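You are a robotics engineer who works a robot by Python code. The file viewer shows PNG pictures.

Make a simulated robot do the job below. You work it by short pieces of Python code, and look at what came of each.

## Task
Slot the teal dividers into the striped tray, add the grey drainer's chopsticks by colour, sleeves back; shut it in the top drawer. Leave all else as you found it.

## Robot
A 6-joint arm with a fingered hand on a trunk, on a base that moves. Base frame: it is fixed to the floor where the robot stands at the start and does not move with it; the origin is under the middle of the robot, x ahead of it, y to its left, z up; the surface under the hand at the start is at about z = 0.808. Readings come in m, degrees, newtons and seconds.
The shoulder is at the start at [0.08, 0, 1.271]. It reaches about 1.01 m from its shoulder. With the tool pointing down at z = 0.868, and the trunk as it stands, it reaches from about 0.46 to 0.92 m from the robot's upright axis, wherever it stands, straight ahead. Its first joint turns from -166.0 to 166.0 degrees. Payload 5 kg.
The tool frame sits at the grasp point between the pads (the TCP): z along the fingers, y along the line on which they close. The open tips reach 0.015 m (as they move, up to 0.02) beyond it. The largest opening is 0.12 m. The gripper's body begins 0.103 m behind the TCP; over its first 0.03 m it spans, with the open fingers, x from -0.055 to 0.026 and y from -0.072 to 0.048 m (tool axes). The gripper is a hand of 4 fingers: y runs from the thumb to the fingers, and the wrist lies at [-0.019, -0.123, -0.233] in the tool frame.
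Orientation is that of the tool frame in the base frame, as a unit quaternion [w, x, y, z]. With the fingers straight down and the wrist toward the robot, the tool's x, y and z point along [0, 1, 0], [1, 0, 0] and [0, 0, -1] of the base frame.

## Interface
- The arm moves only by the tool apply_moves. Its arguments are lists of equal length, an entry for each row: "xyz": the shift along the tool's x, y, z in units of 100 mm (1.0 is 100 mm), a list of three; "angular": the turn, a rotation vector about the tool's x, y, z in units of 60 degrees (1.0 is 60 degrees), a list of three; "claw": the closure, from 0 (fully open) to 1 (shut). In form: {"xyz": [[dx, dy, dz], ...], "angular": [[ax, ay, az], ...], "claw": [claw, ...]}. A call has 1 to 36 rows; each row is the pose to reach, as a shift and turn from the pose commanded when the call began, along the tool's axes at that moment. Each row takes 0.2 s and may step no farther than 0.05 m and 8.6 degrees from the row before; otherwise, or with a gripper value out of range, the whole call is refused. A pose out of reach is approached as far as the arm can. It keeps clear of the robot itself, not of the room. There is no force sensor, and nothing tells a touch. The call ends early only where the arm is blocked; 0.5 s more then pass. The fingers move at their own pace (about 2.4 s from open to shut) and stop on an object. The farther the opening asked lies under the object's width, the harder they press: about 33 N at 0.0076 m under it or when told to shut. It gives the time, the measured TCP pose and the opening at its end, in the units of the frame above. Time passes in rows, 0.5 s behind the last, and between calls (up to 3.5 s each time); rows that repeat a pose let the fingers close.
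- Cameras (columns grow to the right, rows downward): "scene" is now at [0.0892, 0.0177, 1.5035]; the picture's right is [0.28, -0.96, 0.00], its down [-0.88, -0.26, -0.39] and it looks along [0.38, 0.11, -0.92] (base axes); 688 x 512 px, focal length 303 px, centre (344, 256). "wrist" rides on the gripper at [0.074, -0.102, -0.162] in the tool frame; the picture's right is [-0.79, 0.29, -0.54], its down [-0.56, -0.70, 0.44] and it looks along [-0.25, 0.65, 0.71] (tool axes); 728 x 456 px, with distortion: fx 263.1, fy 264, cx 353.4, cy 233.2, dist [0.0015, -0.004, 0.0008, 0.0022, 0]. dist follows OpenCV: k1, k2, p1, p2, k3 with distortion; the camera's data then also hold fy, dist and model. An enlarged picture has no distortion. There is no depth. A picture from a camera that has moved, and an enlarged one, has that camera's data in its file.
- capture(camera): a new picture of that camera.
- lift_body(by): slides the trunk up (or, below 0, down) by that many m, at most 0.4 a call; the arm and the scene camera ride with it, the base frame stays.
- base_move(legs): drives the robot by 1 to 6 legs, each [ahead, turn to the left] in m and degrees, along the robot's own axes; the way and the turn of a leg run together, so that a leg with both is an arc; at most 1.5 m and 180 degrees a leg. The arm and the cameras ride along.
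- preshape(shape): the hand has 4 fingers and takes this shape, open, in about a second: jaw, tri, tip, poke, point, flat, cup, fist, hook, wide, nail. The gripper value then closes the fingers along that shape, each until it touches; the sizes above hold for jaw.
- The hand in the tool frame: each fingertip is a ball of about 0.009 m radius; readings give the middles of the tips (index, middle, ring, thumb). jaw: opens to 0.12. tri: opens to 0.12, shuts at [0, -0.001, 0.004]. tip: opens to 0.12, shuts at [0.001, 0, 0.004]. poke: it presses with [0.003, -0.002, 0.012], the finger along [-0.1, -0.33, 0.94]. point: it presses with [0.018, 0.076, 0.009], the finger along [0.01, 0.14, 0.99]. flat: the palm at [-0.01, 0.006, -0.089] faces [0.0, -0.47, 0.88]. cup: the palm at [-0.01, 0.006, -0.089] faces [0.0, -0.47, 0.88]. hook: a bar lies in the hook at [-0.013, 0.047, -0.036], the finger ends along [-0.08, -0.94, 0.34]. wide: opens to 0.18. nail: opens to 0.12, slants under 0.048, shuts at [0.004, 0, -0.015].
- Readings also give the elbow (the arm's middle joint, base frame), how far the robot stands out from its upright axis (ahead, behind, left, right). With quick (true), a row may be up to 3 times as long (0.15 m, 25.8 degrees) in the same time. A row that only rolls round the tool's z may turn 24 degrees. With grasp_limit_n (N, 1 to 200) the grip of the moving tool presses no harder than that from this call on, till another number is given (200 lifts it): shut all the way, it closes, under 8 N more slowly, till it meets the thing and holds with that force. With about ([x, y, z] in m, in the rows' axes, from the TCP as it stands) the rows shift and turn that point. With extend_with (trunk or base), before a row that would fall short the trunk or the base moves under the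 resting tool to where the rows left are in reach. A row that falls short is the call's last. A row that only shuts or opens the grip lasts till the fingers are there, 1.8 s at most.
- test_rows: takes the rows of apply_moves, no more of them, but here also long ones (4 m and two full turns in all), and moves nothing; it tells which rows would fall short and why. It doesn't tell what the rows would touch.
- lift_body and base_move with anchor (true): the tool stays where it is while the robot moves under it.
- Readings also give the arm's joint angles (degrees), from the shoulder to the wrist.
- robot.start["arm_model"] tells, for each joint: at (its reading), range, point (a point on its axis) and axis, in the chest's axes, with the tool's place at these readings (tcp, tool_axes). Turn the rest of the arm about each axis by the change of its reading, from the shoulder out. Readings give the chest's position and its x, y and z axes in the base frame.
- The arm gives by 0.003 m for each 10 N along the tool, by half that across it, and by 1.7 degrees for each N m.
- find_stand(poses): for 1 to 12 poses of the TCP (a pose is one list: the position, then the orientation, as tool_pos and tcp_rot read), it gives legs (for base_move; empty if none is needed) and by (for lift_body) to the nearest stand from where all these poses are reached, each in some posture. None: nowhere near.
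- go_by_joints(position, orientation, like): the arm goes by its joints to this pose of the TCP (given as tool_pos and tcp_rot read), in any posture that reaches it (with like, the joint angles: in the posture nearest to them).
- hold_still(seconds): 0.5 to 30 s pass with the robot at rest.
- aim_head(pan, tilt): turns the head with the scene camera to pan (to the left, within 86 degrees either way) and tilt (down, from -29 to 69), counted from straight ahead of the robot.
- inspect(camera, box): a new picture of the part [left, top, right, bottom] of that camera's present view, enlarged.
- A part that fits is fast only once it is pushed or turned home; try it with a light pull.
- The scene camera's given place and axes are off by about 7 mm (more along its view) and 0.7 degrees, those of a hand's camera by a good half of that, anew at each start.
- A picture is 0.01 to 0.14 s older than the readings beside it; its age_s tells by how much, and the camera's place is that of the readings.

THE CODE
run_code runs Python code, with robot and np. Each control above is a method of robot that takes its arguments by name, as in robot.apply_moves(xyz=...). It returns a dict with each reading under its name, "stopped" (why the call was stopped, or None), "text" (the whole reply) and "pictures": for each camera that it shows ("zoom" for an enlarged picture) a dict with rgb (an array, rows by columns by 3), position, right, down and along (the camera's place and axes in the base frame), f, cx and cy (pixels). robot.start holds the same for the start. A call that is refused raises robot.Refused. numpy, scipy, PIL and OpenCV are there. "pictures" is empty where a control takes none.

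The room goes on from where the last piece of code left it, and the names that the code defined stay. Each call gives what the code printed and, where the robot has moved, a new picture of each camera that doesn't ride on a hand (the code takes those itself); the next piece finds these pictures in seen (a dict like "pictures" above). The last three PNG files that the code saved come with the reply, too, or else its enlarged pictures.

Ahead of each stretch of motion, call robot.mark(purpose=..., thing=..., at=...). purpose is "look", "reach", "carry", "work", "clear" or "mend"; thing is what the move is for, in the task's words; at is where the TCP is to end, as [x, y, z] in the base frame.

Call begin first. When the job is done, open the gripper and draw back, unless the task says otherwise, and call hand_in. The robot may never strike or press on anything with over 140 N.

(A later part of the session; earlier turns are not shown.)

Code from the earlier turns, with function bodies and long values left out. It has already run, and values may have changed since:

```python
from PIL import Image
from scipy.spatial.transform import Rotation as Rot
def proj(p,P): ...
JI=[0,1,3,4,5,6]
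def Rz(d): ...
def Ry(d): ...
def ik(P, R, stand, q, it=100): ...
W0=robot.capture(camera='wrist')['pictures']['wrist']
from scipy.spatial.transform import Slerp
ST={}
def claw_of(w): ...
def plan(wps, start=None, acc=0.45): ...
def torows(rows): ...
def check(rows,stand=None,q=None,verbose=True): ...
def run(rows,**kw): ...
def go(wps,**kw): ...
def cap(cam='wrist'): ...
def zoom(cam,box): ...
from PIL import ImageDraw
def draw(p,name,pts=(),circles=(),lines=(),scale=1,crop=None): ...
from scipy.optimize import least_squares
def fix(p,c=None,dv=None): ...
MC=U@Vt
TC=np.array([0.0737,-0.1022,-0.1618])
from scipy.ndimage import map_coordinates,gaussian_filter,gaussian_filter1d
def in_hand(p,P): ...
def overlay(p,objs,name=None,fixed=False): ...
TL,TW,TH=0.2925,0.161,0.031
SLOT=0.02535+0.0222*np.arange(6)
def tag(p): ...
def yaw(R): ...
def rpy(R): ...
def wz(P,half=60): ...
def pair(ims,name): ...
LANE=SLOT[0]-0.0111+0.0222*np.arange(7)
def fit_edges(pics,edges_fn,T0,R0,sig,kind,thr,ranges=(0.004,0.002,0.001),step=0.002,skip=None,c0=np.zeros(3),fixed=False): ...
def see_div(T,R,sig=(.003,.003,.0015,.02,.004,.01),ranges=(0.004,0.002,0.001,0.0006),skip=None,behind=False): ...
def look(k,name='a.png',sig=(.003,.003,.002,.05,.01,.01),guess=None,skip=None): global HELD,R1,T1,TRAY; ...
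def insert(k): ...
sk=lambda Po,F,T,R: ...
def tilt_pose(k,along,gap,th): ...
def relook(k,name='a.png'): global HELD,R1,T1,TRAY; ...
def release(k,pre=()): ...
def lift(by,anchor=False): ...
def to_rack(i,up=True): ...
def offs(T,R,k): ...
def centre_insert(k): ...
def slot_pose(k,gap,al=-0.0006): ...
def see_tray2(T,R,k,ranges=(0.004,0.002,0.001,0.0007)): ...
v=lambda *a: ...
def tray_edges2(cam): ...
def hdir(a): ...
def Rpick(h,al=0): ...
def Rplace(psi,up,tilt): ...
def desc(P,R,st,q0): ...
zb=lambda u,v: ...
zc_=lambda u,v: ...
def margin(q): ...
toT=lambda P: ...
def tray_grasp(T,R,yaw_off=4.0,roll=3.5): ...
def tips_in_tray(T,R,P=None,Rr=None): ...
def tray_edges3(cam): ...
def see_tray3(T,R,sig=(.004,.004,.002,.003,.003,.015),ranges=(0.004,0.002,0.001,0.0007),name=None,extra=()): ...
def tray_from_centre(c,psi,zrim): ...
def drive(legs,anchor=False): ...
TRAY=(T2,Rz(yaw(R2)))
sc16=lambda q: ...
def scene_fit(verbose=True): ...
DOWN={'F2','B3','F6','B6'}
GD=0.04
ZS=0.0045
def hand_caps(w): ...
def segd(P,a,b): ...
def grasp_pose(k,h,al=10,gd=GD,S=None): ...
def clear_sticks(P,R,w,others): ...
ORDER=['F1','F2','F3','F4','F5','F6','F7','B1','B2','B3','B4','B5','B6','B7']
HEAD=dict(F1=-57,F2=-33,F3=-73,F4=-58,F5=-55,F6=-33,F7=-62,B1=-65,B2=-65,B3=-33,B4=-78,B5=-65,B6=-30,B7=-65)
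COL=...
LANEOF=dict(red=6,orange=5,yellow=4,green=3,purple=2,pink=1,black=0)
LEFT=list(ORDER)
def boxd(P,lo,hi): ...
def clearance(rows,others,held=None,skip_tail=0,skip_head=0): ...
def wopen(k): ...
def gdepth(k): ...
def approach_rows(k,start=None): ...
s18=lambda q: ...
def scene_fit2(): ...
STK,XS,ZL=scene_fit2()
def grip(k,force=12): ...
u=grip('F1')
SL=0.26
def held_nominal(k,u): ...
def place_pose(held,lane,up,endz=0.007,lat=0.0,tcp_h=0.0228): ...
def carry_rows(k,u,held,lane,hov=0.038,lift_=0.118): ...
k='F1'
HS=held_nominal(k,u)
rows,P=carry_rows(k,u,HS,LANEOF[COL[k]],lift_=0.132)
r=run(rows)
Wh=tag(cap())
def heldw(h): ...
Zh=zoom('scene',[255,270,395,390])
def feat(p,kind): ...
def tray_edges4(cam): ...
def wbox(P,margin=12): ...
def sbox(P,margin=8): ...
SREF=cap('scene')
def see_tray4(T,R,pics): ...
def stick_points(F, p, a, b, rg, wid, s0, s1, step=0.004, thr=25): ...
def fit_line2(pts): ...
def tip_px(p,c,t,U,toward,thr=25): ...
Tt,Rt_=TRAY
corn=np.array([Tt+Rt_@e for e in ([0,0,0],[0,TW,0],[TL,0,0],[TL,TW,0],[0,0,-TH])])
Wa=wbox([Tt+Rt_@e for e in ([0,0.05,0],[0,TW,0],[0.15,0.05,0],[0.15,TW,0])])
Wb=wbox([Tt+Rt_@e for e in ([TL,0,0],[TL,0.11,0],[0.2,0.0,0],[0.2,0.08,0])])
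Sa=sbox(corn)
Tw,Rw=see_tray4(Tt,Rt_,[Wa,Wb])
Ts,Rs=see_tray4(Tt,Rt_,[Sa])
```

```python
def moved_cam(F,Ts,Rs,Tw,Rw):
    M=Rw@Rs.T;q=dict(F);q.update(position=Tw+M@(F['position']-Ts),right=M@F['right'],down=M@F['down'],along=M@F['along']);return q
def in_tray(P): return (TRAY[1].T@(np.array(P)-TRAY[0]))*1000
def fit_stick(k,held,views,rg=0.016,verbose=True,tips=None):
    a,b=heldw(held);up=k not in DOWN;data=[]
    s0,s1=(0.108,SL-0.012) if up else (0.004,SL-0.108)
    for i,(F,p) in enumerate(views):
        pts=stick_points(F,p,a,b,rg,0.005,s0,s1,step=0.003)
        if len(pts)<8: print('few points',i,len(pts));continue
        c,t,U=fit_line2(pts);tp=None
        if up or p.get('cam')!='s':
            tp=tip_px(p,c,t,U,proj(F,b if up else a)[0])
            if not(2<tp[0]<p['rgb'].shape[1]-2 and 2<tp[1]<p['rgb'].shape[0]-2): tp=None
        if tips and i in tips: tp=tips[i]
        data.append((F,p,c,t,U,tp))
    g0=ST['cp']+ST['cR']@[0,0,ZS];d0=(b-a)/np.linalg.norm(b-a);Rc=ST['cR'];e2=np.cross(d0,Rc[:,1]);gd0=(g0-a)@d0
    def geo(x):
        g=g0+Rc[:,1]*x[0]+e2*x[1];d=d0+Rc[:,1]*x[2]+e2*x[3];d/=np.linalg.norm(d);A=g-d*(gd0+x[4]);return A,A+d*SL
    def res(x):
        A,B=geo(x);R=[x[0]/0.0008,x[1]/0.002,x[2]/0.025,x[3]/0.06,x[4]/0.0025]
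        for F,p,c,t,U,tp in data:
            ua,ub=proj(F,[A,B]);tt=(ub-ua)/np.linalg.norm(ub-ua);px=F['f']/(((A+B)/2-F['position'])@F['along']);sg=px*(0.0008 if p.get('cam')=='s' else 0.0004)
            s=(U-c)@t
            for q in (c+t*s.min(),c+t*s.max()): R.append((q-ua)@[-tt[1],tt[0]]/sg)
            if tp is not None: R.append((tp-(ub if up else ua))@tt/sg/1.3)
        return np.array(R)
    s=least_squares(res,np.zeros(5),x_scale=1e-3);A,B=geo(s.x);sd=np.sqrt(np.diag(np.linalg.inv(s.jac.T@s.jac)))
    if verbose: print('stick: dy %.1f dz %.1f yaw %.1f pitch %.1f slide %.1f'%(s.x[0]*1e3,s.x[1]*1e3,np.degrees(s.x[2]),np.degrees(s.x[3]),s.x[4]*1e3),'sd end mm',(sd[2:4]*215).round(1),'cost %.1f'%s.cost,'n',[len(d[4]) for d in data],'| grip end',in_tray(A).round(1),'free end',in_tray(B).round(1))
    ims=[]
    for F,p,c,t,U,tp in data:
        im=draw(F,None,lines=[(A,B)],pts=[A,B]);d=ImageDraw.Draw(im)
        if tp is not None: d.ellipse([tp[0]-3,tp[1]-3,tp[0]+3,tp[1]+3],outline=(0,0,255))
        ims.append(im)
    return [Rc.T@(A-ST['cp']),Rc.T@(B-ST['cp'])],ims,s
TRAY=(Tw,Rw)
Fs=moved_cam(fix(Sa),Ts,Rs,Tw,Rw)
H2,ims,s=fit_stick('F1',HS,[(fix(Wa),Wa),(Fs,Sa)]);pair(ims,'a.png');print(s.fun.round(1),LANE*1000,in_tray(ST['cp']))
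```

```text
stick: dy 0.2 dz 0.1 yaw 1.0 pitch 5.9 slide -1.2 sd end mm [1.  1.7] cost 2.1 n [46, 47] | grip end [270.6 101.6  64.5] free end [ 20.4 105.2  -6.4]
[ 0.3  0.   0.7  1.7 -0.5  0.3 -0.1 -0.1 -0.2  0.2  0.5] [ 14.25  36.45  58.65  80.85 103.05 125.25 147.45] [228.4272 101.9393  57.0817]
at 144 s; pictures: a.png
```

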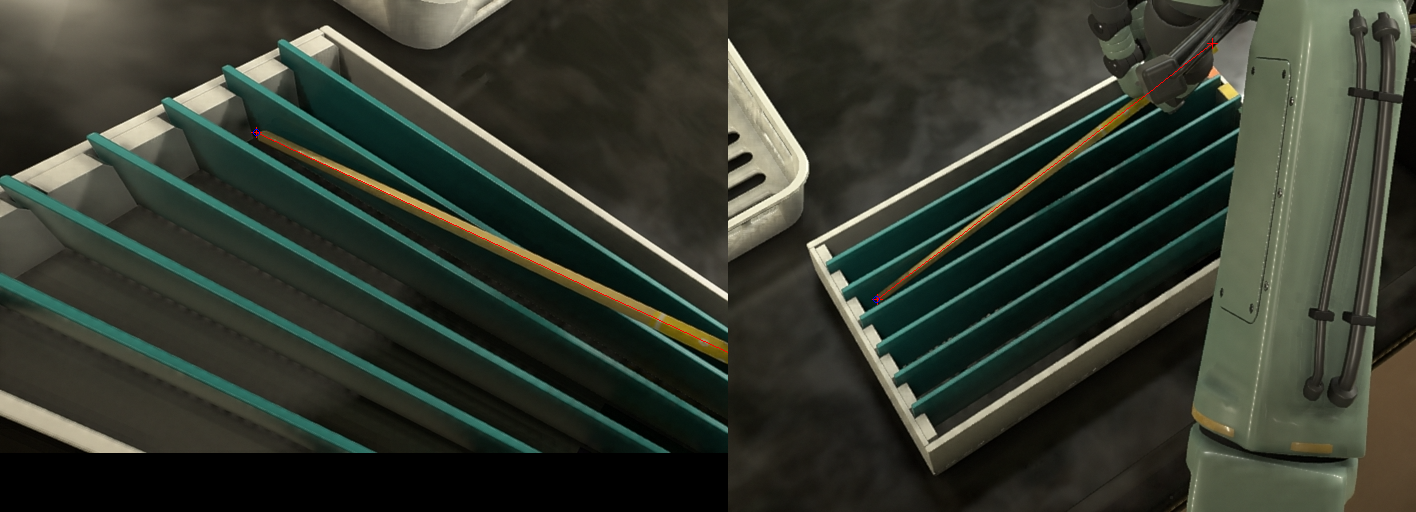

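```python
def lower_release(k,held,lane,wnext=0.019,endz=0.006):
    P,Rp=place_pose(held,lane,k not in DOWN,endz=endz)
    robot.mark(purpose='carry',thing=COL[k]+' chopstick',at=list(P))
    rows=plan([(P,Rp,None,0.3)]);Q,e=check(rows,verbose=False);assert e<0.002
    r=run(rows);return P,Rp
P,Rp=lower_release('F1',H2,4)
def look_stick(k,held,name='a.png',rg=0.016):
    global TRAY
    Tt,Rt_=TRAY;corn=np.array([Tt+Rt_@e for e in ([0,0,0],[0,TW,0],[TL,0,0],[TL,TW,0],[0,0,-TH])]);a,b=heldw(held)
    yl=in_tray(ST['cp'])[1]/1000;y0,y1=max(0,yl-0.05),min(TW,yl+0.06)
    if k in DOWN:
        Wa=wbox([Tt+Rt_@e for e in ([0,max(0,yl-0.03),0],[0,y1,0],[0.08,yl,0])]+[a]);Wb=wbox([Tt+Rt_@e for e in ([TL,max(0,yl-0.03),0],[TL,y1,0],[0.14,yl,0])]+[b,a+(b-a)*0.35])
    else:
        Wa=wbox([Tt+Rt_@e for e in ([0,y0,0],[0,y1,0],[0.15,y0,0],[0.15,y1,0])]+[b,a+(b-a)*0.4]);Wb=wbox([Tt+Rt_@e for e in ([TL,y0,0],[TL,yl,0],[0.2,y0,0],[0.2,yl,0])])
    Sa=sbox(corn)
    Tw,Rw=see_tray4(Tt,Rt_,[Wa,Wb]);Ts,Rs=see_tray4(Tt,Rt_,[Sa]);TRAY=(Tw,Rw);Fs=moved_cam(fix(Sa),Ts,Rs,Tw,Rw)
    views=[(fix(Wa),Wa),(Fs,Sa)]+([(fix(Wb),Wb)] if k in DOWN else [])
    H2,ims,s=fit_stick(k,held,views,rg=rg)
    if name: pair(ims[:2] if k not in DOWN else ims[::-1][:2],name)
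    ST['pics']=(Wa,Wb,Sa,Fs);return H2
H3=look_stick('F1',H2);print(in_tray(ST['cp']))
```

```text
t 144.9 pos [0.5886, -0.464, 0.8634] err mm [ 1.6  2.2 -2.4] rot err [ 0.64 -0.06 -0.16] w 0.0034 q [22.4, 21.5, 0.0, 98.9, 30.0, -95.9, -36.8] stopped None
tray [ 0.4936 -0.232   0.84  ] [  0.14  -0.53 -92.61] n 406 inl 0.98 med 0.095 d [ 0.1 -1.8 -0.6  0.1 -0.5  0.4]
tray [ 0.4952 -0.2298  0.8409] [ -0.34  -0.06 -92.74] n 589 inl 0.94 med 0.120 d [-1.9 -0.6 -1.6 -0.3 -0.1  0.2]
stick: dy -0.0 dz 1.4 yaw -2.4 pitch -5.2 slide 42.7 sd end mm [1.3 2.3] cost 167.1 n [40, 34] | grip end [315.8 107.1  26. ] free end [57.2 97.8  0.8]
[229.9183 104.0482  23.4381]
at 145 s; pictures: scene, a.png
```

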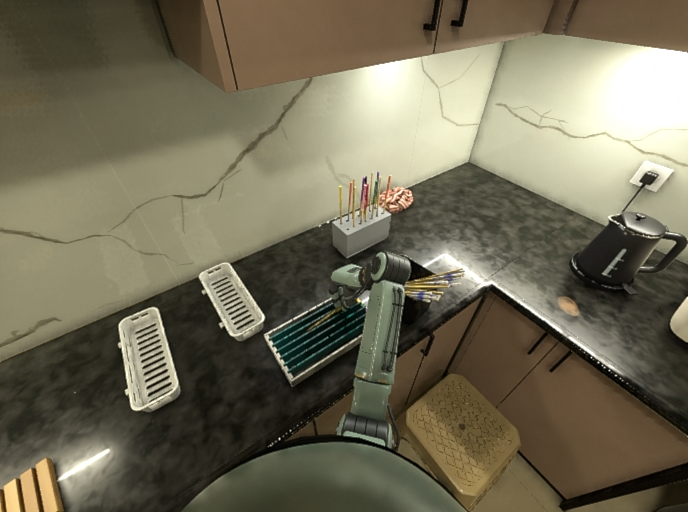

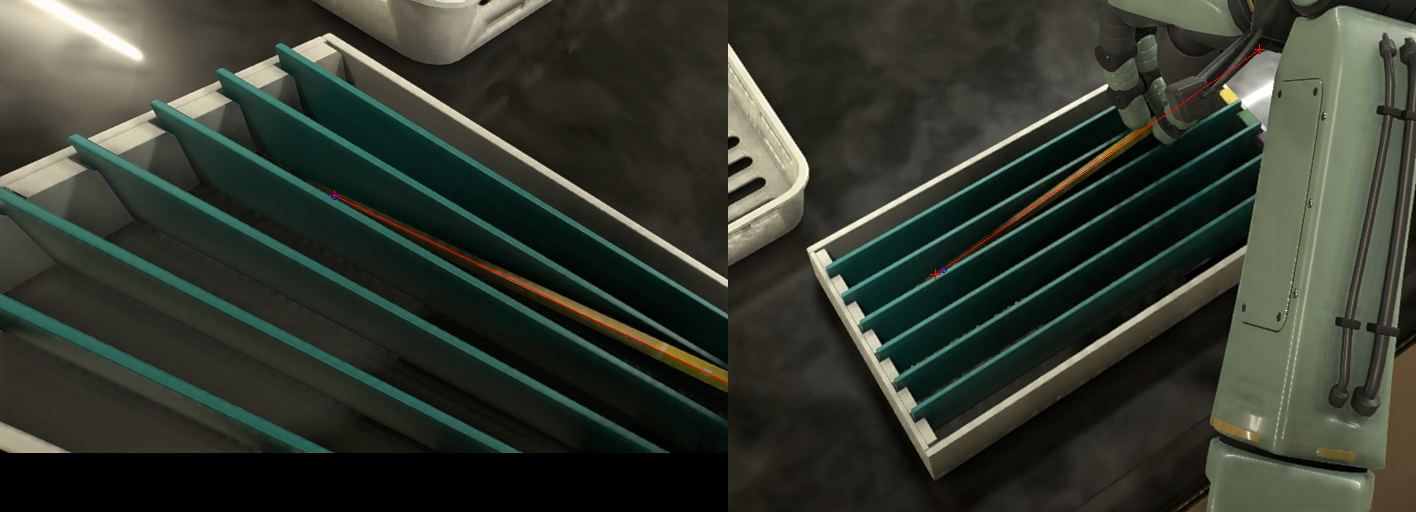

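```python
def let_go(k):
    c,R_=ST['cp'].copy(),ST['cR'].copy();w=claw_of(0.015)
    robot.mark(purpose='clear',thing=COL[k]+' chopstick',at=list(c))
    return run([(c,R_,w),(c,R_,w)])
r=let_go('F1');print(r['fingertips'])
Wp=wbox([TRAY[0]+TRAY[1]@e for e in ([0,0.06,0],[0,0.14,0],[0.22,0.06,0],[0.22,0.14,0])]);Sp=sbox([TRAY[0]+TRAY[1]@e for e in ([0,0,0],[0,TW,0],[TL,0,0],[TL,TW,0])])
pair([Image.fromarray(Wp['rgb']),Image.fromarray(Sp['rgb'])],'a.png')
_gp=grasp_pose
ALPHA={}
def grasp_pose(k,h,al=None,gd=GD,S=None): return _gp(k,h,al=ALPHA.get(k,0) if al is None else al,gd=gd,S=S)
for i,k in enumerate(LEFT):
    P,R,u=grasp_pose(k,HEAD[k],gd=gdepth(k));w=wopen(k)
    c=min(clear_sticks(P-R[:,2]*b,R,ww,LEFT[i+1:]) for b,ww in ((0,w),(0.015,w),(0.03,w),(0,0.003)))
    q,e=ik(P,R,ST['stand'],[10,40,0,70,0 if k in DOWN else 30,-30,90 if k in DOWN else -110]);q2,e2=ik(P-u*0.13,R,ST['stand'],q)
    print(k,round(c*1000,1),q[JI].round(0),round(e,4),q2[JI].round(0))
for up in (True,False):
  for lane in (0,3,6):
    d=np.array([np.cos(0.04)*(1 if up else -1),0,np.sin(0.04)]);h=[np.array([0,0,ZS])-d*0.045,np.array([0,0,ZS])+d*0.215]
    P,Rp=place_pose(h,lane,up);print(up,lane,[ik(P+[0,0,z],Rp,ST['stand'],ST['q'])[0][JI].round(0) for z in (0,0.065)])
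```

```text
t 146.6 pos [0.5887, -0.464, 0.8632] err mm [ 1.7  2.2 -2.6] rot err [ 0.64 -0.06 -0.16] w 0.0133 q [22.4, 21.4, 0.0, 99.0, 29.9, -95.9, -36.8] stopped None
[[0.0115, 0.0164, 0.005], [-0.0108, 0.0162, 0.0057], [-0.0333, -0.0084, -0.0683], [0.0002, -0.0172, 0.003]]
F2 4.3 [  4.  36.  62. -79. -39. 166.] 0.0 [  4.  40.  76. -59. -46. 140.]
F3 0.7 [  13.   35.   69.   22.  -15. -109.] 0.0 [ 14.  41.  81.  12. -32. -97.]
F4 14.9 [  21.   38.   61.   82.  -28. -171.] 0.0 [  21.   41.   78.   52.  -36. -136.]
F5 11.6 [  24.   44.   51.   86.  -34. -172.] 0.0064 [  24.   47.   67.   62.  -40. -142.]
F6 4.5 [ 12.  49.  38. -95. -30. 172.] 0.0713 [ 12.  49.  58. -62. -35. 147.]
F7 11.3 [  24.   52.   36.   97.  -28. -172.] 0.0632 [  25.   53.   55.   61.  -32. -144.]
B1 20.9 [  10.   33.   69.   49.  -13. -139.] 0.0 [   9.   37.   84.   20.  -29. -108.]
B2 11.1 [  13.   37.   64.   51.  -16. -137.] 0.0 [  13.   42.   77.   26.  -31. -110.]
B3 3.8 [  4.  46.  44. -89. -38. 172.] 0.0399 [  4.  48.  62. -66. -42. 149.]
B4 2.2 [ 11.  44.  52. -23.  -5. -65.] 0.0 [ 12.  48.  67.  -4. -24. -84.]
B5 19.7 [  17.   46.   46.   96.  -17. -172.] 0.0733 [  17.   47.   66.   43.  -25. -130.]
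B6 -8.2 [  12.   58.   18. -114.  -30.  172.] 0.1857 [ 11.  55.  47. -69. -30. 155.]
B7 1000 [  20.   56.   26.  119.  -22. -172.] 0.2051 [  20.   53.   52.   61.  -23. -149.]
True 0 [array([ 27.,   9., 118.,  24., -96., -46.]), array([  27.,   15.,  124.,   25., -106.,  -41.])]
True 3 [array([ 20.,  14., 111.,  20., -92., -42.]), array([  20.,   19.,  116.,   20., -102.,  -38.])]
True 6 [array([ 14.,  20., 101.,  17., -87., -38.]), array([ 14.,  25., 106.,  17., -97., -35.])]
False 0 [array([  16.,   -1.,  129.,   29., -101.,  -26.]), array([  16.,    6.,  135.,   31., -112.,  -20.])]
False 3 [array([ 10.,   6., 121.,  26., -97., -22.]), array([  10.,   12.,  126.,   27., -107.,  -17.])]
False 6 [array([  4.,  13., 111.,  23., -93., -19.]), array([   4.,   18.,  116.,   24., -103.,  -15.])]
at 147 s; pictures: scene, a.png
```

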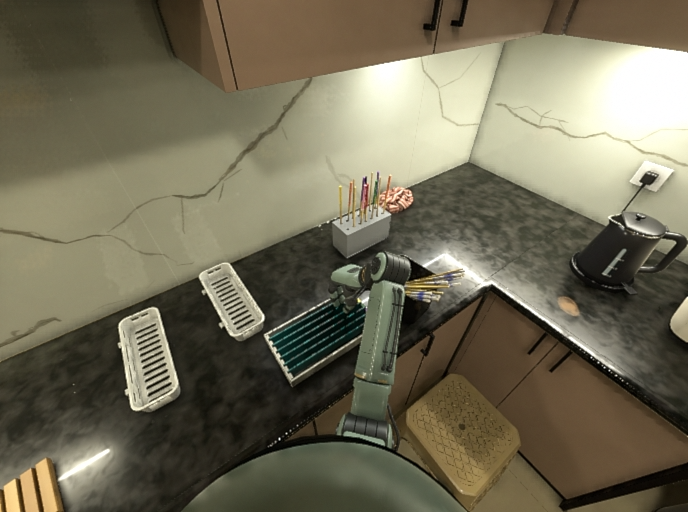

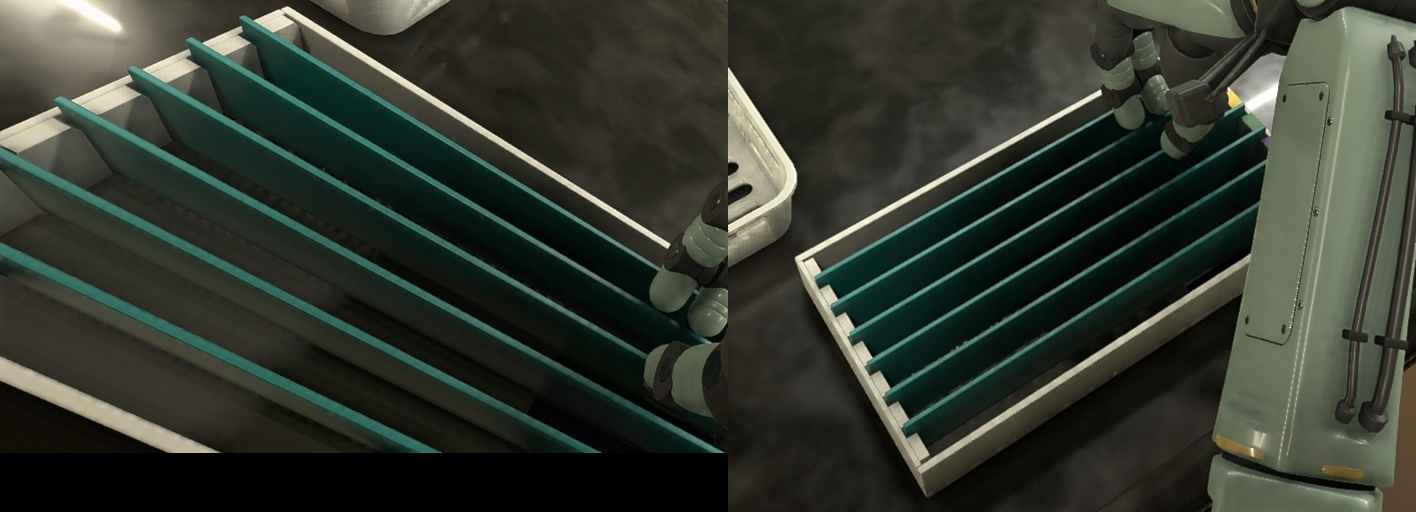

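```python
s_=ST['stand']
for zc in (1.30,1.27):
  st=(s_[0],s_[1],s_[2],zc);print('ZC',zc)
  for i,k in enumerate(LEFT):
    out=[]
    for al in (3,6,9):
        P,R,u=grasp_pose(k,HEAD[k],al=al,gd=gdepth(k))
        q2,e2=ik(P-u*0.13,R,st,[10,40,0,70,-40 if k in DOWN else 30,-30,120 if k in DOWN else -110]);q,e=ik(P,R,st,q2)
        out.append('%s%s'%(q[3:].round(0).astype(int),'' if e<1e-3 else 'X'))
    print(k,*out)
  for up,lane in ((True,0),(True,1),(False,0),(False,1),(False,3)):
    d=np.array([np.cos(0.17)*(1 if up else -1),0,np.sin(0.17)]);h=[np.array([0,0,ZS])-d*0.045,np.array([0,0,ZS])+d*0.215]
    P,Rp=place_pose(h,lane,up);print(up,lane,[ik(P+[0,0,z],Rp,st,ST['q'])[0][5].round(0) for z in (0,0.04,0.065)])
```

```text
ZC 1.3
F2 [ 67 -69 -41 153] [ 69 -64 -43 147] [ 70 -60 -45 141]
F3 [  72   16  -21 -100] [ 73  14 -25 -97] [ 74  14 -29 -94]
F4 [  65   69  -30 -155] [  67   62  -32 -146] [  68   56  -34 -139]
F5 [  56   75  -35 -159] [  57   69  -37 -152] [  58   64  -39 -145]
F6 [ 45 -79 -31 167] [ 48 -71 -32 158] [ 49 -65 -34 149]
F7 [  42   81  -28 -166] [  43   73  -29 -157] [  44   67  -31 -149]
B1 [  73   32  -18 -120] [  74   27  -22 -113] [  75   24  -26 -108]
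B2 [  68   37  -22 -121] [  69   33  -25 -114] [  69   30  -29 -110]
B3 [ 50 -78 -39 165] [ 52 -72 -40 157] [ 54 -67 -42 150]
B4 [ 56  -8 -12 -77] [ 57  -5 -16 -79] [ 58  -2 -20 -79]
B5 [  51   72  -18 -160] [  53   60  -20 -147] [  54   52  -22 -136]
B6 [ 28 -95 -28 172]X [ 31 -85 -28 172]X [ 34 -76 -29 162]
B7 [  32  100  -20 -172]X [  33   89  -20 -172]X [  35   78  -21 -164]
True 0 [np.float64(-103.0), np.float64(-108.0), np.float64(-112.0)]
True 1 [np.float64(-101.0), np.float64(-107.0), np.float64(-110.0)]
False 0 [np.float64(-101.0), np.float64(-109.0), np.float64(-113.0)]
False 1 [np.float64(-100.0), np.float64(-108.0), np.float64(-112.0)]
False 3 [np.float64(-98.0), np.float64(-105.0), np.float64(-109.0)]
ZC 1.27
F2 [ 71 -65 -43 147] [ 72 -60 -45 141] [ 73 -56 -47 136]
F3 [ 76  13 -25 -98] [ 76  13 -29 -95] [ 77  12 -33 -93]
F4 [  69   62  -32 -147] [  70   56  -34 -140] [  71   52  -37 -133]
F5 [  60   69  -37 -152] [  61   64  -39 -145] [  61   60  -41 -140]
F6 [ 51 -71 -32 158] [ 52 -64 -34 149] [ 54 -59 -36 142]
F7 [  47   72  -29 -156] [  48   66  -31 -148] [  48   60  -33 -141]
B1 [  76   26  -22 -114] [  77   23  -26 -108] [  78   21  -29 -104]
B2 [  71   32  -25 -115] [  72   29  -29 -110] [  72   26  -32 -106]
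B3 [ 55 -72 -40 158] [ 57 -67 -42 151] [ 58 -62 -44 144]
B4 [ 60  -6 -17 -79] [ 61  -4 -21 -80] [ 61  -2 -24 -80]
B5 [  56   59  -20 -146] [  57   51  -22 -136] [  58   44  -25 -128]
B6 [ 36 -83 -28 172] [ 39 -74 -29 161] [ 41 -66 -31 151]
B7 [  38   86  -20 -172]X [  40   74  -21 -161] [  41   65  -23 -150]
True 0 [np.float64(-107.0), np.float64(-113.0), np.float64(-115.0)]
True 1 [np.float64(-105.0), np.float64(-111.0), np.float64(-114.0)]
False 0 [np.float64(-107.0), np.float64(-114.0), np.float64(-115.0)]
False 1 [np.float64(-106.0), np.float64(-113.0), np.float64(-115.0)]
False 3 [np.float64(-103.0), np.float64(-110.0), np.float64(-115.0)]
at 147 s; pictures: none, as the robot has not moved
```

```python
for k in ORDER: ALPHA[k]=6
ALPHA.update(F3=4,B4=6,B6=10,B7=10,F7=8,F5=7,F6=7,B3=7,B5=7)
def reach(k,name='a.png'):
    rows=approach_rows(k);out,e=clearance(rows,LEFT)
    assert e<0.002 and min(v_ for n,v_ in out.items() if n!='hand-tray')>0.004
    t=robot.test_rows(**torows(rows))['text'];assert t.startswith('every row'),t
    robot.mark(purpose='reach',thing=COL.get(k,'tip-up')+' chopstick',at=list(grasp_pose(k,HEAD[k],gd=gdepth(k))[0]))
    r=run(rows);print(r['fingertips'])
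    s=STK[k];Wk=wbox([s['top']+[0,0,0.005],s['bot'],s['top']+[0,0.02,0],s['bot']+[0,-0.03,0],s['bot']+[0,0.03,0]]);ST['Wk']=Wk
    draw(fix(Wk),name,lines=[(STK[o]['top'],STK[o]['bot']) for o in LEFT[:4]],pts=[STK[k]['hole'],XS['d_tNR'],XS['d_tFR']],scale=1.4)
reach('F2')
```

```text
rows 19 ikerr 0.0000 maxstep [ 3.  3.  7. 14.  7. 18.] q4min 77 q6 -96..-35 {'hand-cupsticks': 25, 'hand-tray': 17, 'hand-sticks': 29}
t 150.9 pos [0.7604, -0.6494, 1.0383] err mm [ 0.6  0.2 -4.3] rot err [ 0.48 -0.08  0.06] w 0.0144 q [4.0, 29.8, 0.0, 77.4, -61.8, -44.1, 143.9] stopped None
[[0.0115, 0.0164, 0.005], [-0.0108, 0.0162, 0.0057], [-0.0334, -0.0086, -0.0658], [0.0002, -0.0172, 0.003]]
at 151 s; pictures: scene, a.png
```

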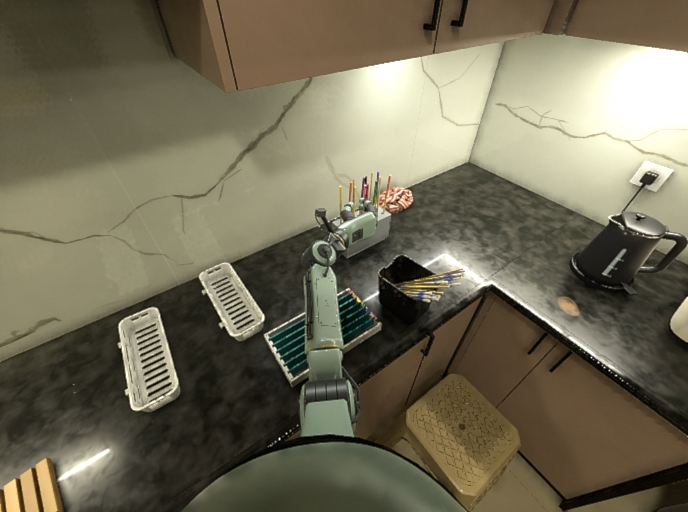

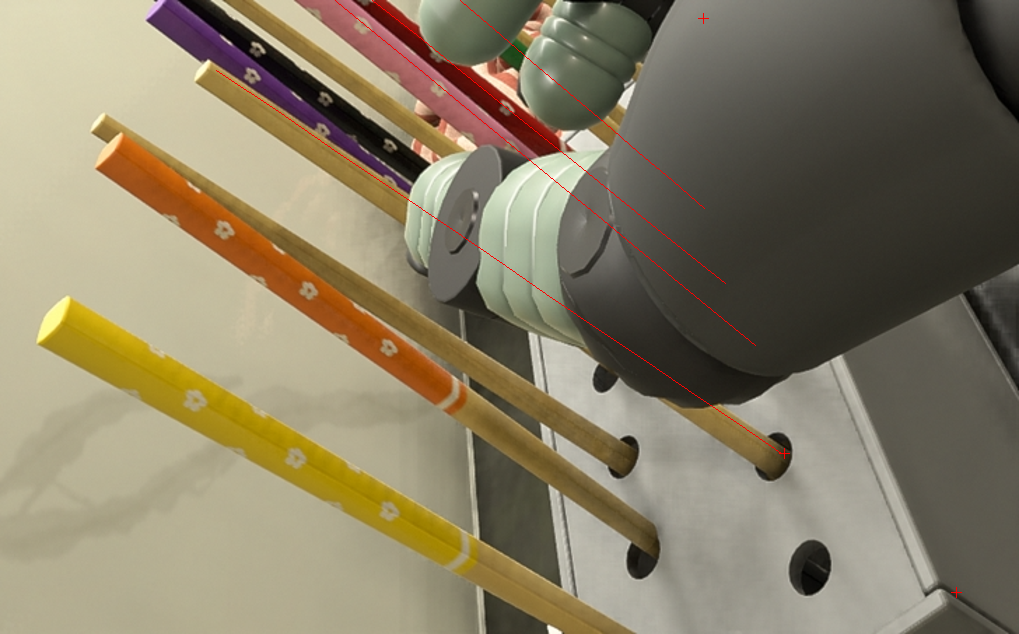

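```python
s14=lambda q:((q[0]+.5)/1.4-.5,(q[1]+.5)/1.4-.5)
def local_offset(p,pts,sig=(0.003,0.004)):
    F=fix(p);P=np.array([a for a,b in pts]);U=np.array([b for a,b in pts]);c=P.mean(0)
    def res(x):
        Q=c+(P-c)@Rot.from_rotvec(x[3:]).as_matrix().T+x[:3];px=F['f']/((Q-F['position'])@F['along'])
        return np.r_[((proj(F,Q)-U)/px[:,None]/0.0005).ravel(),x[:3]/sig[0],x[3:]/sig[1]]
    s=least_squares(res,np.zeros(6),x_scale=1e-3);print('offset mm',(s.x[:3]*1000).round(1),np.degrees(s.x[3:]).round(2),'res',s.fun[:-6].round(1))
    M=Rot.from_rotvec(s.x[3:]).as_matrix();return lambda X_:c+M@(X_-c)+s.x[:3]
pts=[(STK[n]['top'],s14(q)) for n,q in dict(B1=(53,320),B2=(109,150),B3=(99,123),F2=(203,70),B4=(158,12)).items()]+[(STK[n]['hole'],s14(q)) for n,q in dict(F1=(810,567),F2=(773,456),B2=(642,557),B3=(623,456)).items()]
UPOFF=local_offset(ST['Wk'],pts)
print([(UPOFF(STK['F2'][e])-STK['F2'][e])*1000 for e in ('top','bot')])
```

```text
offset mm [2.2 0.  1.6] [0.05 0.   0.16] res [ 0.4 -0.3 -0.   0.4  0.   0.4 -0.3  1.  -0.1 -1.9 -0.7  0.3  0.   0.1  0.4 -0.9  0.5  0.7]
[array([ 2.1487, -0.1123,  1.5644]), array([2.1371, 0.0143, 1.5657])]
at 151 s; pictures: none, as the robot has not moved
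```

```python
STK0={k:{e:x.copy() for e,x in s.items()} for k,s in STK.items()}
for k in DOWN:
    for e in STK[k]: STK[k][e]=UPOFF(STK0[k][e])
ims=[]
for n in ('F2','B3'):
    z=wz(STK[n]['hole'],16);a=z['rgb'].astype(float);ims.append(Image.fromarray(np.clip(255*(a/255)**0.5,0,255).astype(np.uint8)))
pair(ims,'b.png')
u=grip('F2')
Wg=wz(ST['cp']+ST['cR']@[0.0,0,0.01],90)
draw(fix(Wg),'a.png',lines=[(STK[o]['top'],STK[o]['bot']) for o in LEFT[:2]],circles=[(ST['cp']+ST['cR']@t,0.009) for t in Wg['tips'][[0,1,3]]],scale=1.2)
```

```text
t 153.6 pos [0.7949, -0.6696, 1.036] err mm [-0.3  1.7 -3.4] rot err [0.48 0.07 0.06] w 0.0016 q [3.9, 36.3, 0.0, 65.5, -66.9, -41.9, 150.8] stopped None
[[0.0109, 0.0077, 0.0037], [-0.0109, 0.0081, 0.0043], [-0.0327, -0.0083, -0.0718], [0.0002, -0.0113, 0.0032]]
at 154 s; pictures: scene, b.png, a.png
```

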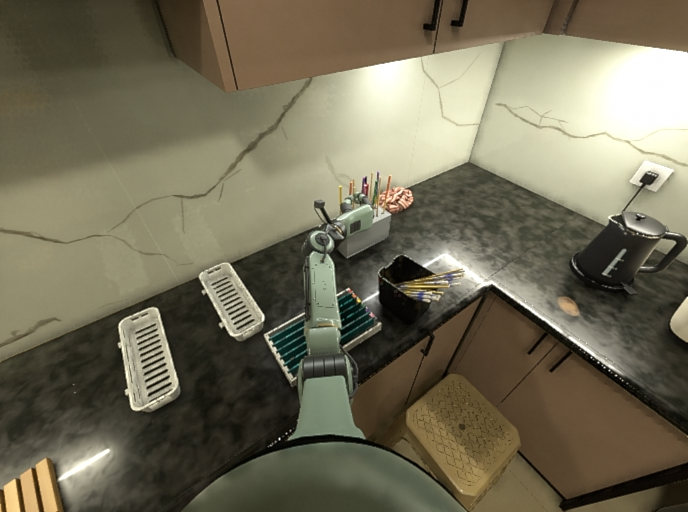

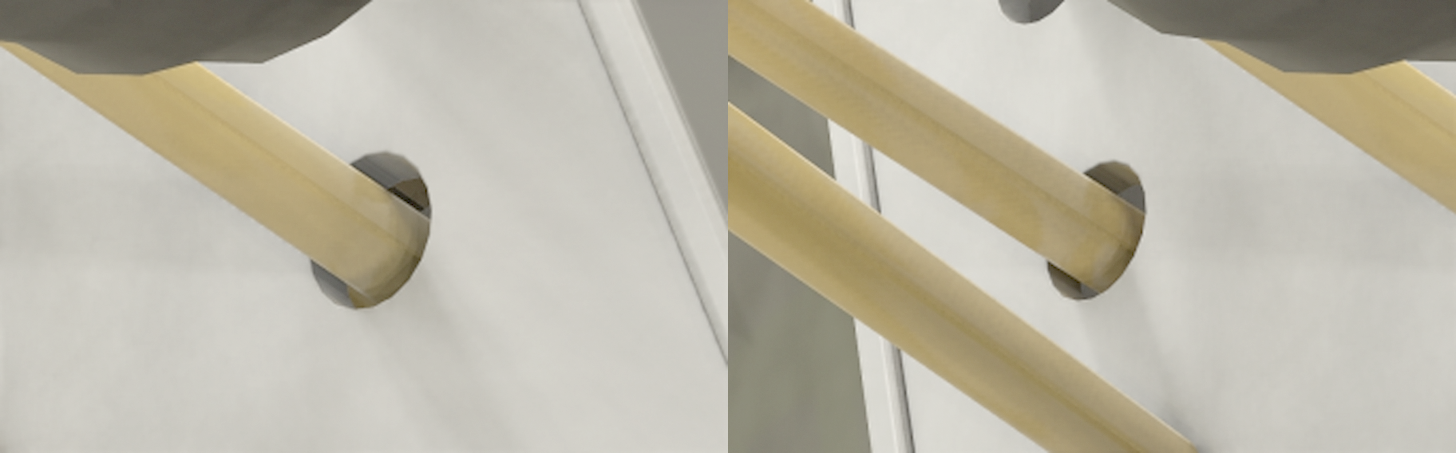

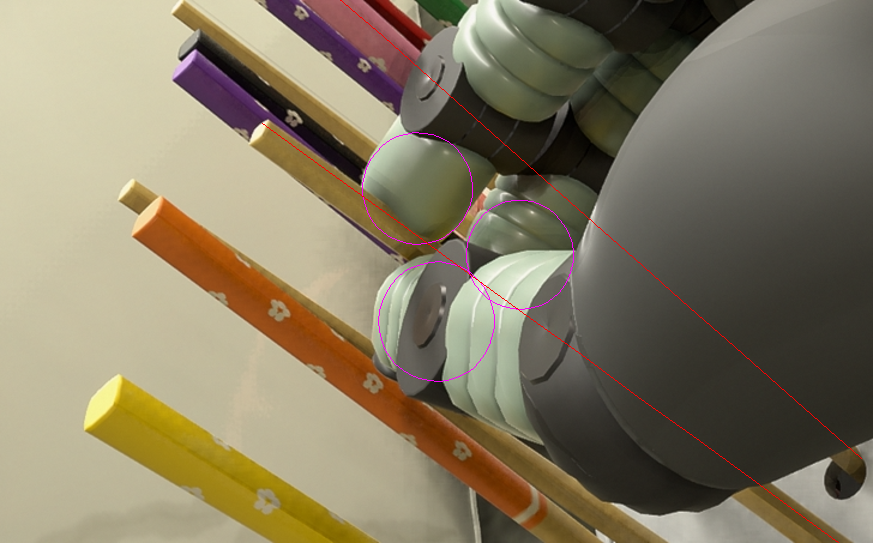

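```python
def draw_out(k,u):
    global HS
    HS=held_nominal(k,u);LEFT.remove(k);c=ST['cp'].copy()
    robot.mark(purpose='carry',thing='chopstick',at=list(c-u*0.128))
    r=go([(c-u*0.06,None,None,0.6),(c-u*0.128,None,None,0.7)])
    a,b=heldw(HS);Wk=wbox([a+(b-a)*0.45,b,b+[0,0.02,0],b+[0,-0.02,0]],margin=25);Sk=sbox([a,b+[0,0.05,0],b+[0,-0.08,0]],margin=12)
    pair([draw(fix(Wk),None,pts=[b]),draw(fix(Sk),None,pts=[a,b])],'a.png')
draw_out('F2',u)
```

```text
t 155.3 pos [0.7967, -0.672, 1.1621] err mm [-0.1  0.5 -5.3] rot err [0.5  0.15 0.04] w 0.0006 q [4.0, 41.7, 0.0, 77.6, -52.3, -50.8, 129.9] stopped None
at 155 s; pictures: scene, a.png
```

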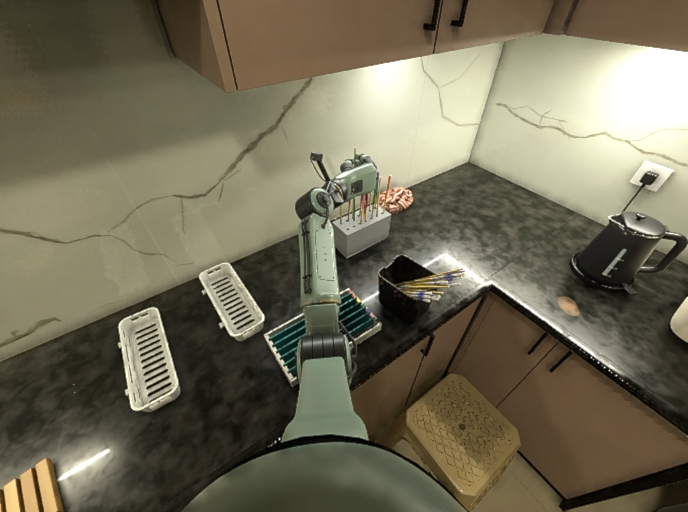

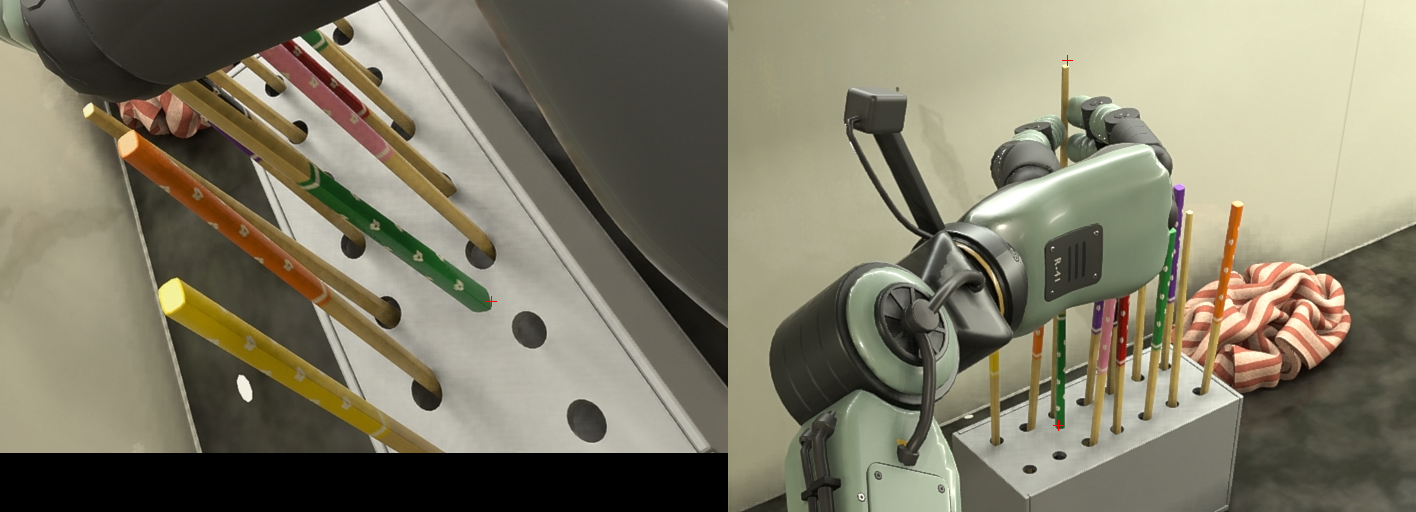

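```python
COL['F2']='green'
def sagged(h,deg):
    a,b=h;g=np.array([0,0,ZS]);d=(b-a)/np.linalg.norm(b-a);n=np.cross(d,[0,0,1.]);n/=np.linalg.norm(n)
    M=Rot.from_rotvec(n*np.radians(deg)).as_matrix();return [g+M@(a-g),g+M@(b-g)]
def carry_rows2(k,u,held,lane,hov=0.04,lifted=False):
    c,Rc=ST['cp'].copy(),ST['cR'].copy();P,Rp=place_pose(held,lane,k not in DOWN);H=P+[0,0,hov]
    sl=Slerp([0,1],Rot.from_matrix([Rc,Rp]));S=lambda t:sl(t).as_matrix()
    b=c if lifted else c-u*0.132;w=[] if lifted else [(c-u*0.06,Rc,None,0.6),(b,Rc,None,0.7)]
    out=b+hdir(HEAD[k])*-0.03+[0,0,0.008];dlt=H-out
    if k in DOWN: mids=[(out+dlt*[0.33,0.38,0.0],S(0.2)),(out+dlt*[0.72,0.8,0.3],S(0.62))]
    else: mids=[(out+dlt*[0.3,0.3,0.1],S(0.35)),(out+dlt*[0.75,0.75,0.55],S(0.85))]
    return plan(w+[(out,S(0.02),None,1)]+[(m,R_,None,1) for m,R_ in mids]+[(H+[0,0,0.022],S(0.98),None,1),(H,Rp,None,0.6)]),P
def carry(k,u,hov=0.04,lifted=False,sag=4):
    global HS,TRAY
    if not lifted: HS=held_nominal(k,u);LEFT.remove(k)
    TRAY=(np.array([0.495,-0.2317,0.841]),Rz(-92.75))
    Hs=sagged(HS,sag);rows,P=carry_rows2(k,u,Hs,LANEOF[COL[k]],hov,lifted)
    out,e=clearance(rows,LEFT,HS,skip_head=0 if lifted else 6);out2,e=clearance(rows[-8:],LEFT,sagged(HS,sag+2)) if False else (None,e)
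    assert e<0.002 and min(v_ for n,v_ in out.items() if n not in('hand-sticks','stick-sticks'))>0.004
    t=robot.test_rows(**torows(rows))['text'];assert t.startswith('every row'),t
    robot.mark(purpose='carry',thing=COL[k]+' chopstick',at=list(P))
    r=run(rows);print(r['fingertips']);HS=Hs
    return look_stick(k,Hs)
rows,P=carry_rows2('F2',u,sagged(HS,4),3,0.06,True);out,e=clearance(rows,LEFT,HS);out,e=clearance(rows,LEFT,sagged(HS,7))
print(np.array([r_[0]+r_[1]@HS[1] for r_ in rows]).round(3))
```

```text
rows 20 ikerr 0.0000 maxstep [ 2.  5. 11.  7.  5. 11.] q4min 77 q6 -107..-50 {'stick-drainer': 28, 'stick-sticks': 28}
rows 20 ikerr 0.0000 maxstep [ 2.  5. 11.  7.  5. 11.] q4min 77 q6 -107..-50 {'stick-drainer': 30, 'stick-tray': 17, 'stick-sticks': 17}
[[ 0.783 -0.668  0.951]
 [ 0.75  -0.649  0.955]
 [ 0.713 -0.619  0.957]
 [ 0.681 -0.588  0.961]
 [ 0.65  -0.564  0.967]
 [ 0.623 -0.551  0.973]
 [ 0.599 -0.541  0.976]
 [ 0.58  -0.535  0.978]
 [ 0.564 -0.531  0.979]
 [ 0.552 -0.529  0.98 ]
 [ 0.542 -0.528  0.98 ]
 [ 0.536 -0.527  0.981]
 [ 0.531 -0.526  0.981]
 [ 0.528 -0.524  0.979]
 [ 0.528 -0.521  0.973]
 [ 0.53  -0.517  0.964]
 [ 0.537 -0.513  0.95 ]
 [ 0.548 -0.512  0.929]
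 [ 0.558 -0.513  0.907]
 [ 0.562 -0.513  0.897]]
at 155 s; pictures: none, as the robot has not moved
```

```python
H2=carry('F2',u,hov=0.06,lifted=True)
```

```text
rows 20 ikerr 0.0000 maxstep [ 2.  5. 11.  7.  5. 11.] q4min 77 q6 -107..-50 {'stick-drainer': 28, 'stick-sticks': 28}
t 159.7 pos [0.5732, -0.2935, 0.9206] err mm [ 0.3  1.  -3.2] rot err [ 0.36 -0.   -0.  ] w 0.0005 q [4.6, 9.7, 0.0, 129.0, 18.5, -105.1, -19.4] stopped None
[[0.0114, 0.0068, 0.0053], [-0.0109, 0.0081, 0.0043], [-0.0328, -0.005, -0.0773], [0.0002, -0.0113, 0.0032]]
tray [ 0.4946 -0.231   0.8415] [  0.13  -0.35 -92.79] n 346 inl 0.95 med 0.072 d [-0.6 -0.5  1.6  0.1 -0.4 -0. ]
tray [ 0.4966 -0.23    0.8381] [ -0.14  -0.14 -92.79] n 410 inl 0.80 med 0.133 d [-1.7  1.4 -2.8 -0.1 -0.1 -0. ]
few points 0 4
few points 2 6
stick: dy -0.6 dz -2.6 yaw 0.6 pitch 2.4 slide 0.0 sd end mm [4.7 8.1] cost 1.8 n [12] | grip end [20.  80.3 80.4] free end [277.3  83.3  43. ]
at 160 s; pictures: scene, a.png
```

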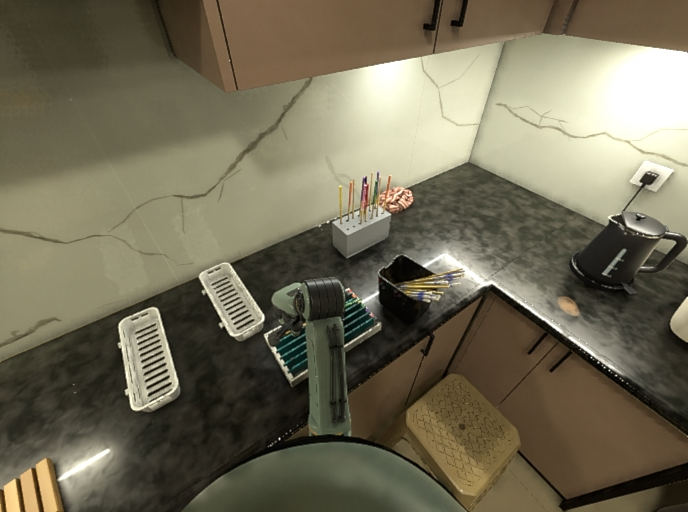

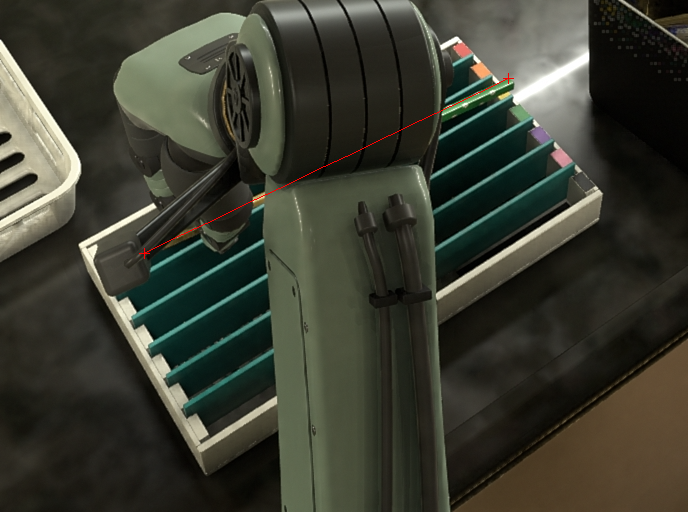

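```python
def end_views(held,name='a.png'):
    a,b=heldw(held);Wa,Wb,Sa,Fs=ST['pics']
    Wt=wz(a,45);We=wz(b,45);Se=sbox([b+[0.03,0.03,0],b-[0.03,0.03,0]],margin=14)
    Fe=dict(Fs);Fe.update({k_:Se[k_] for k_ in ('f','cx','cy','rgb')})
    ims=[draw(fix(Wt),None,pts=[a]).crop((164,0,564,453)),draw(fix(We),None,pts=[b]).crop((164,0,564,453)),draw(Fe,None,pts=[b]).crop((144,30,544,483))]
    pair(ims,name);ST['ev']=(Wt,We,Fe)
    print('predicted',proj(fix(Wt),a)[0]-[164,0],proj(fix(We),b)[0]+[236,0],proj(Fe,b)[0]+[656,-30])
end_views(HS)
```

```text
predicted [197.917 226.343] [601.3032 226.1107] [986.5988 239.2837]
at 160 s; pictures: a.png
```

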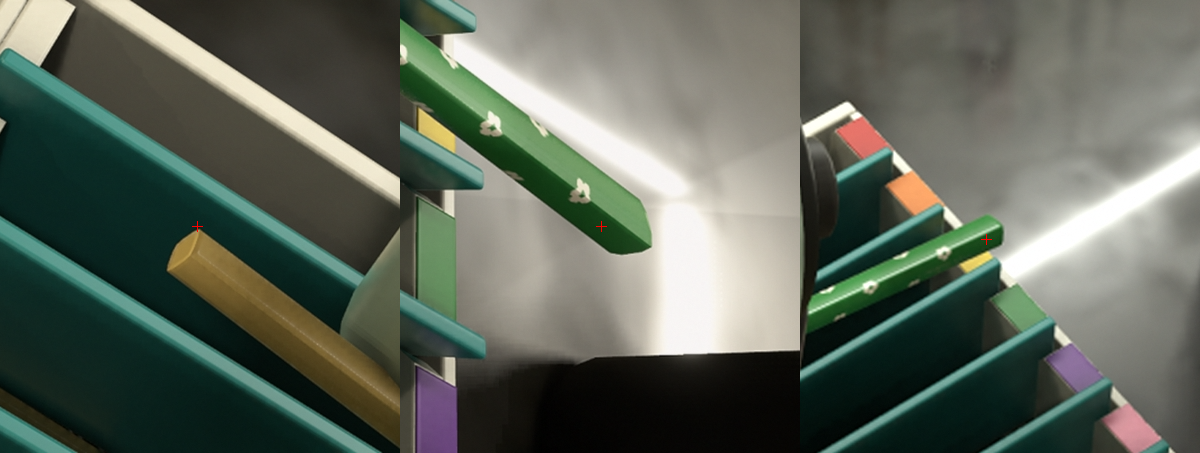

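```python
def fit_ends(held,qt,qe,qs=None):
    Wt,We,Fe=ST['ev'];a,b=heldw(held);Rc=ST['cR'];g0=ST['cp']+Rc@[0,0,ZS];d0=(b-a)/np.linalg.norm(b-a);e2=np.cross(d0,Rc[:,1]);gd0=(g0-a)@d0
    ob=[(fix(Wt),0,np.add(qt,[164,0]),0.0004),(fix(We),1,np.add(qe,[-236,0]),0.0005)]+([(Fe,1,np.add(qs,[-656,30]),0.0015)] if qs else [])
    def geo(x):
        g=g0+Rc[:,1]*x[0]+e2*x[1];d=d0+Rc[:,1]*x[2]+e2*x[3];d/=np.linalg.norm(d);A=g-d*(gd0+x[4]);return A,A+d*(SL+x[5])
    def res(x):
        E=geo(x);R=[(x[0]+0.0008)/0.001,x[1]/0.002,x[2]/0.025,x[3]/0.06,x[4]/0.003,x[5]/0.001]
        for F,i,q,sg in ob: R+=list((proj(F,E[i])[0]-q)/(F['f']/((E[i]-F['position'])@F['along'])*sg))
        return np.array(R)
    s=least_squares(res,np.zeros(6),x_scale=1e-3);A,B=geo(s.x);sd=np.sqrt(np.diag(np.linalg.inv(s.jac.T@s.jac)))
    print('dy %.1f dz %.1f yaw %.1f pitch %.1f slide %.1f len %.1f'%(s.x[0]*1e3,s.x[1]*1e3,np.degrees(s.x[2]),np.degrees(s.x[3]),s.x[4]*1e3,s.x[5]*1e3),'sd',(sd[2:4]*215).round(1),s.fun.round(1),'| grip end',in_tray(A).round(1),'free end',in_tray(B).round(1))
    return [Rc.T@(A-ST['cp']),Rc.T@(B-ST['cp'])]
H2=fit_ends(HS,(182,252),(630,226),(996,231))
```

```text
dy -1.3 dz -1.5 yaw 0.4 pitch 1.3 slide -0.7 len 0.2 sd [0.8 1.2] [-0.5 -0.7  0.3  0.4 -0.2  0.2  0.2 -0.2 -0.1  0.3 -0.8 -0.6] | grip end [21.1 79.8 82.2] free end [277.8  81.9  39.8]
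at 160 s; pictures: none, as the robot has not moved
```

```python
P,Rp=place_pose(H2,3,False,endz=0.007)
robot.mark(purpose='carry',thing='green chopstick',at=list(P))
lift(-0.02)
def put(k,held,endz=None):
    lane=LANEOF[COL[k]];second=any(COL.get(o)==COL[k] for o in DONE)
    endz=endz or ((0.0075 if k in DOWN else 0.006)+(0.003 if second else 0))
    P,Rp=place_pose(held,lane,k not in DOWN,endz=endz);w=claw_of(0.015)
    robot.mark(purpose='carry',thing=COL[k]+' chopstick',at=list(P))
    rows=plan([(P,Rp,None,0.3)]);Q,e=check(rows,verbose=False);assert e<0.002
    rows+=[(P,Rp,1.0),(P,Rp,w),(P,Rp,w)]
    r=run(rows);DONE.append(k)
    Tt,Rt_=TRAY;yl=LANE[lane]
    Wp=wbox([Tt+Rt_@e for e in (([0.1,yl-0.03,0],[0.1,yl+0.04,0],[TL,yl-0.03,0],[TL,yl+0.04,0]) if k in DOWN else ([0,yl-0.03,0],[0,yl+0.04,0],[0.22,yl-0.03,0],[0.22,yl+0.04,0]))]);Sp=sbox([Tt+Rt_@e for e in ([0,0,0],[0,TW,0],[TL,0,0],[TL,TW,0])])
    br=lambda p:Image.fromarray(np.clip(255*(p['rgb']/255)**0.7,0,255).astype(np.uint8))
    pair([br(Wp),br(Sp)],'c.png')
DONE=['F1']
put('F2',H2)
```

```text
t 160.6 pos [0.5735, -0.2946, 0.9018] err mm [ 0.6 -0.1 -2. ] rot err [ 0.36 -0.   -0.09] w 0.0005 q [4.6, 9.7, 0.0, 129.1, 18.5, -105.1, -19.3] stopped None
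t 163.2 pos [0.5747, -0.2919, 0.8624] err mm [ 0.9  1.1 -2.5] rot err [ 0.32 -0.26  0.06] w 0.0171 q [4.3, 5.8, 0.0, 125.8, 18.0, -98.0, -20.7] stopped None
at 163 s; pictures: scene, c.png
```

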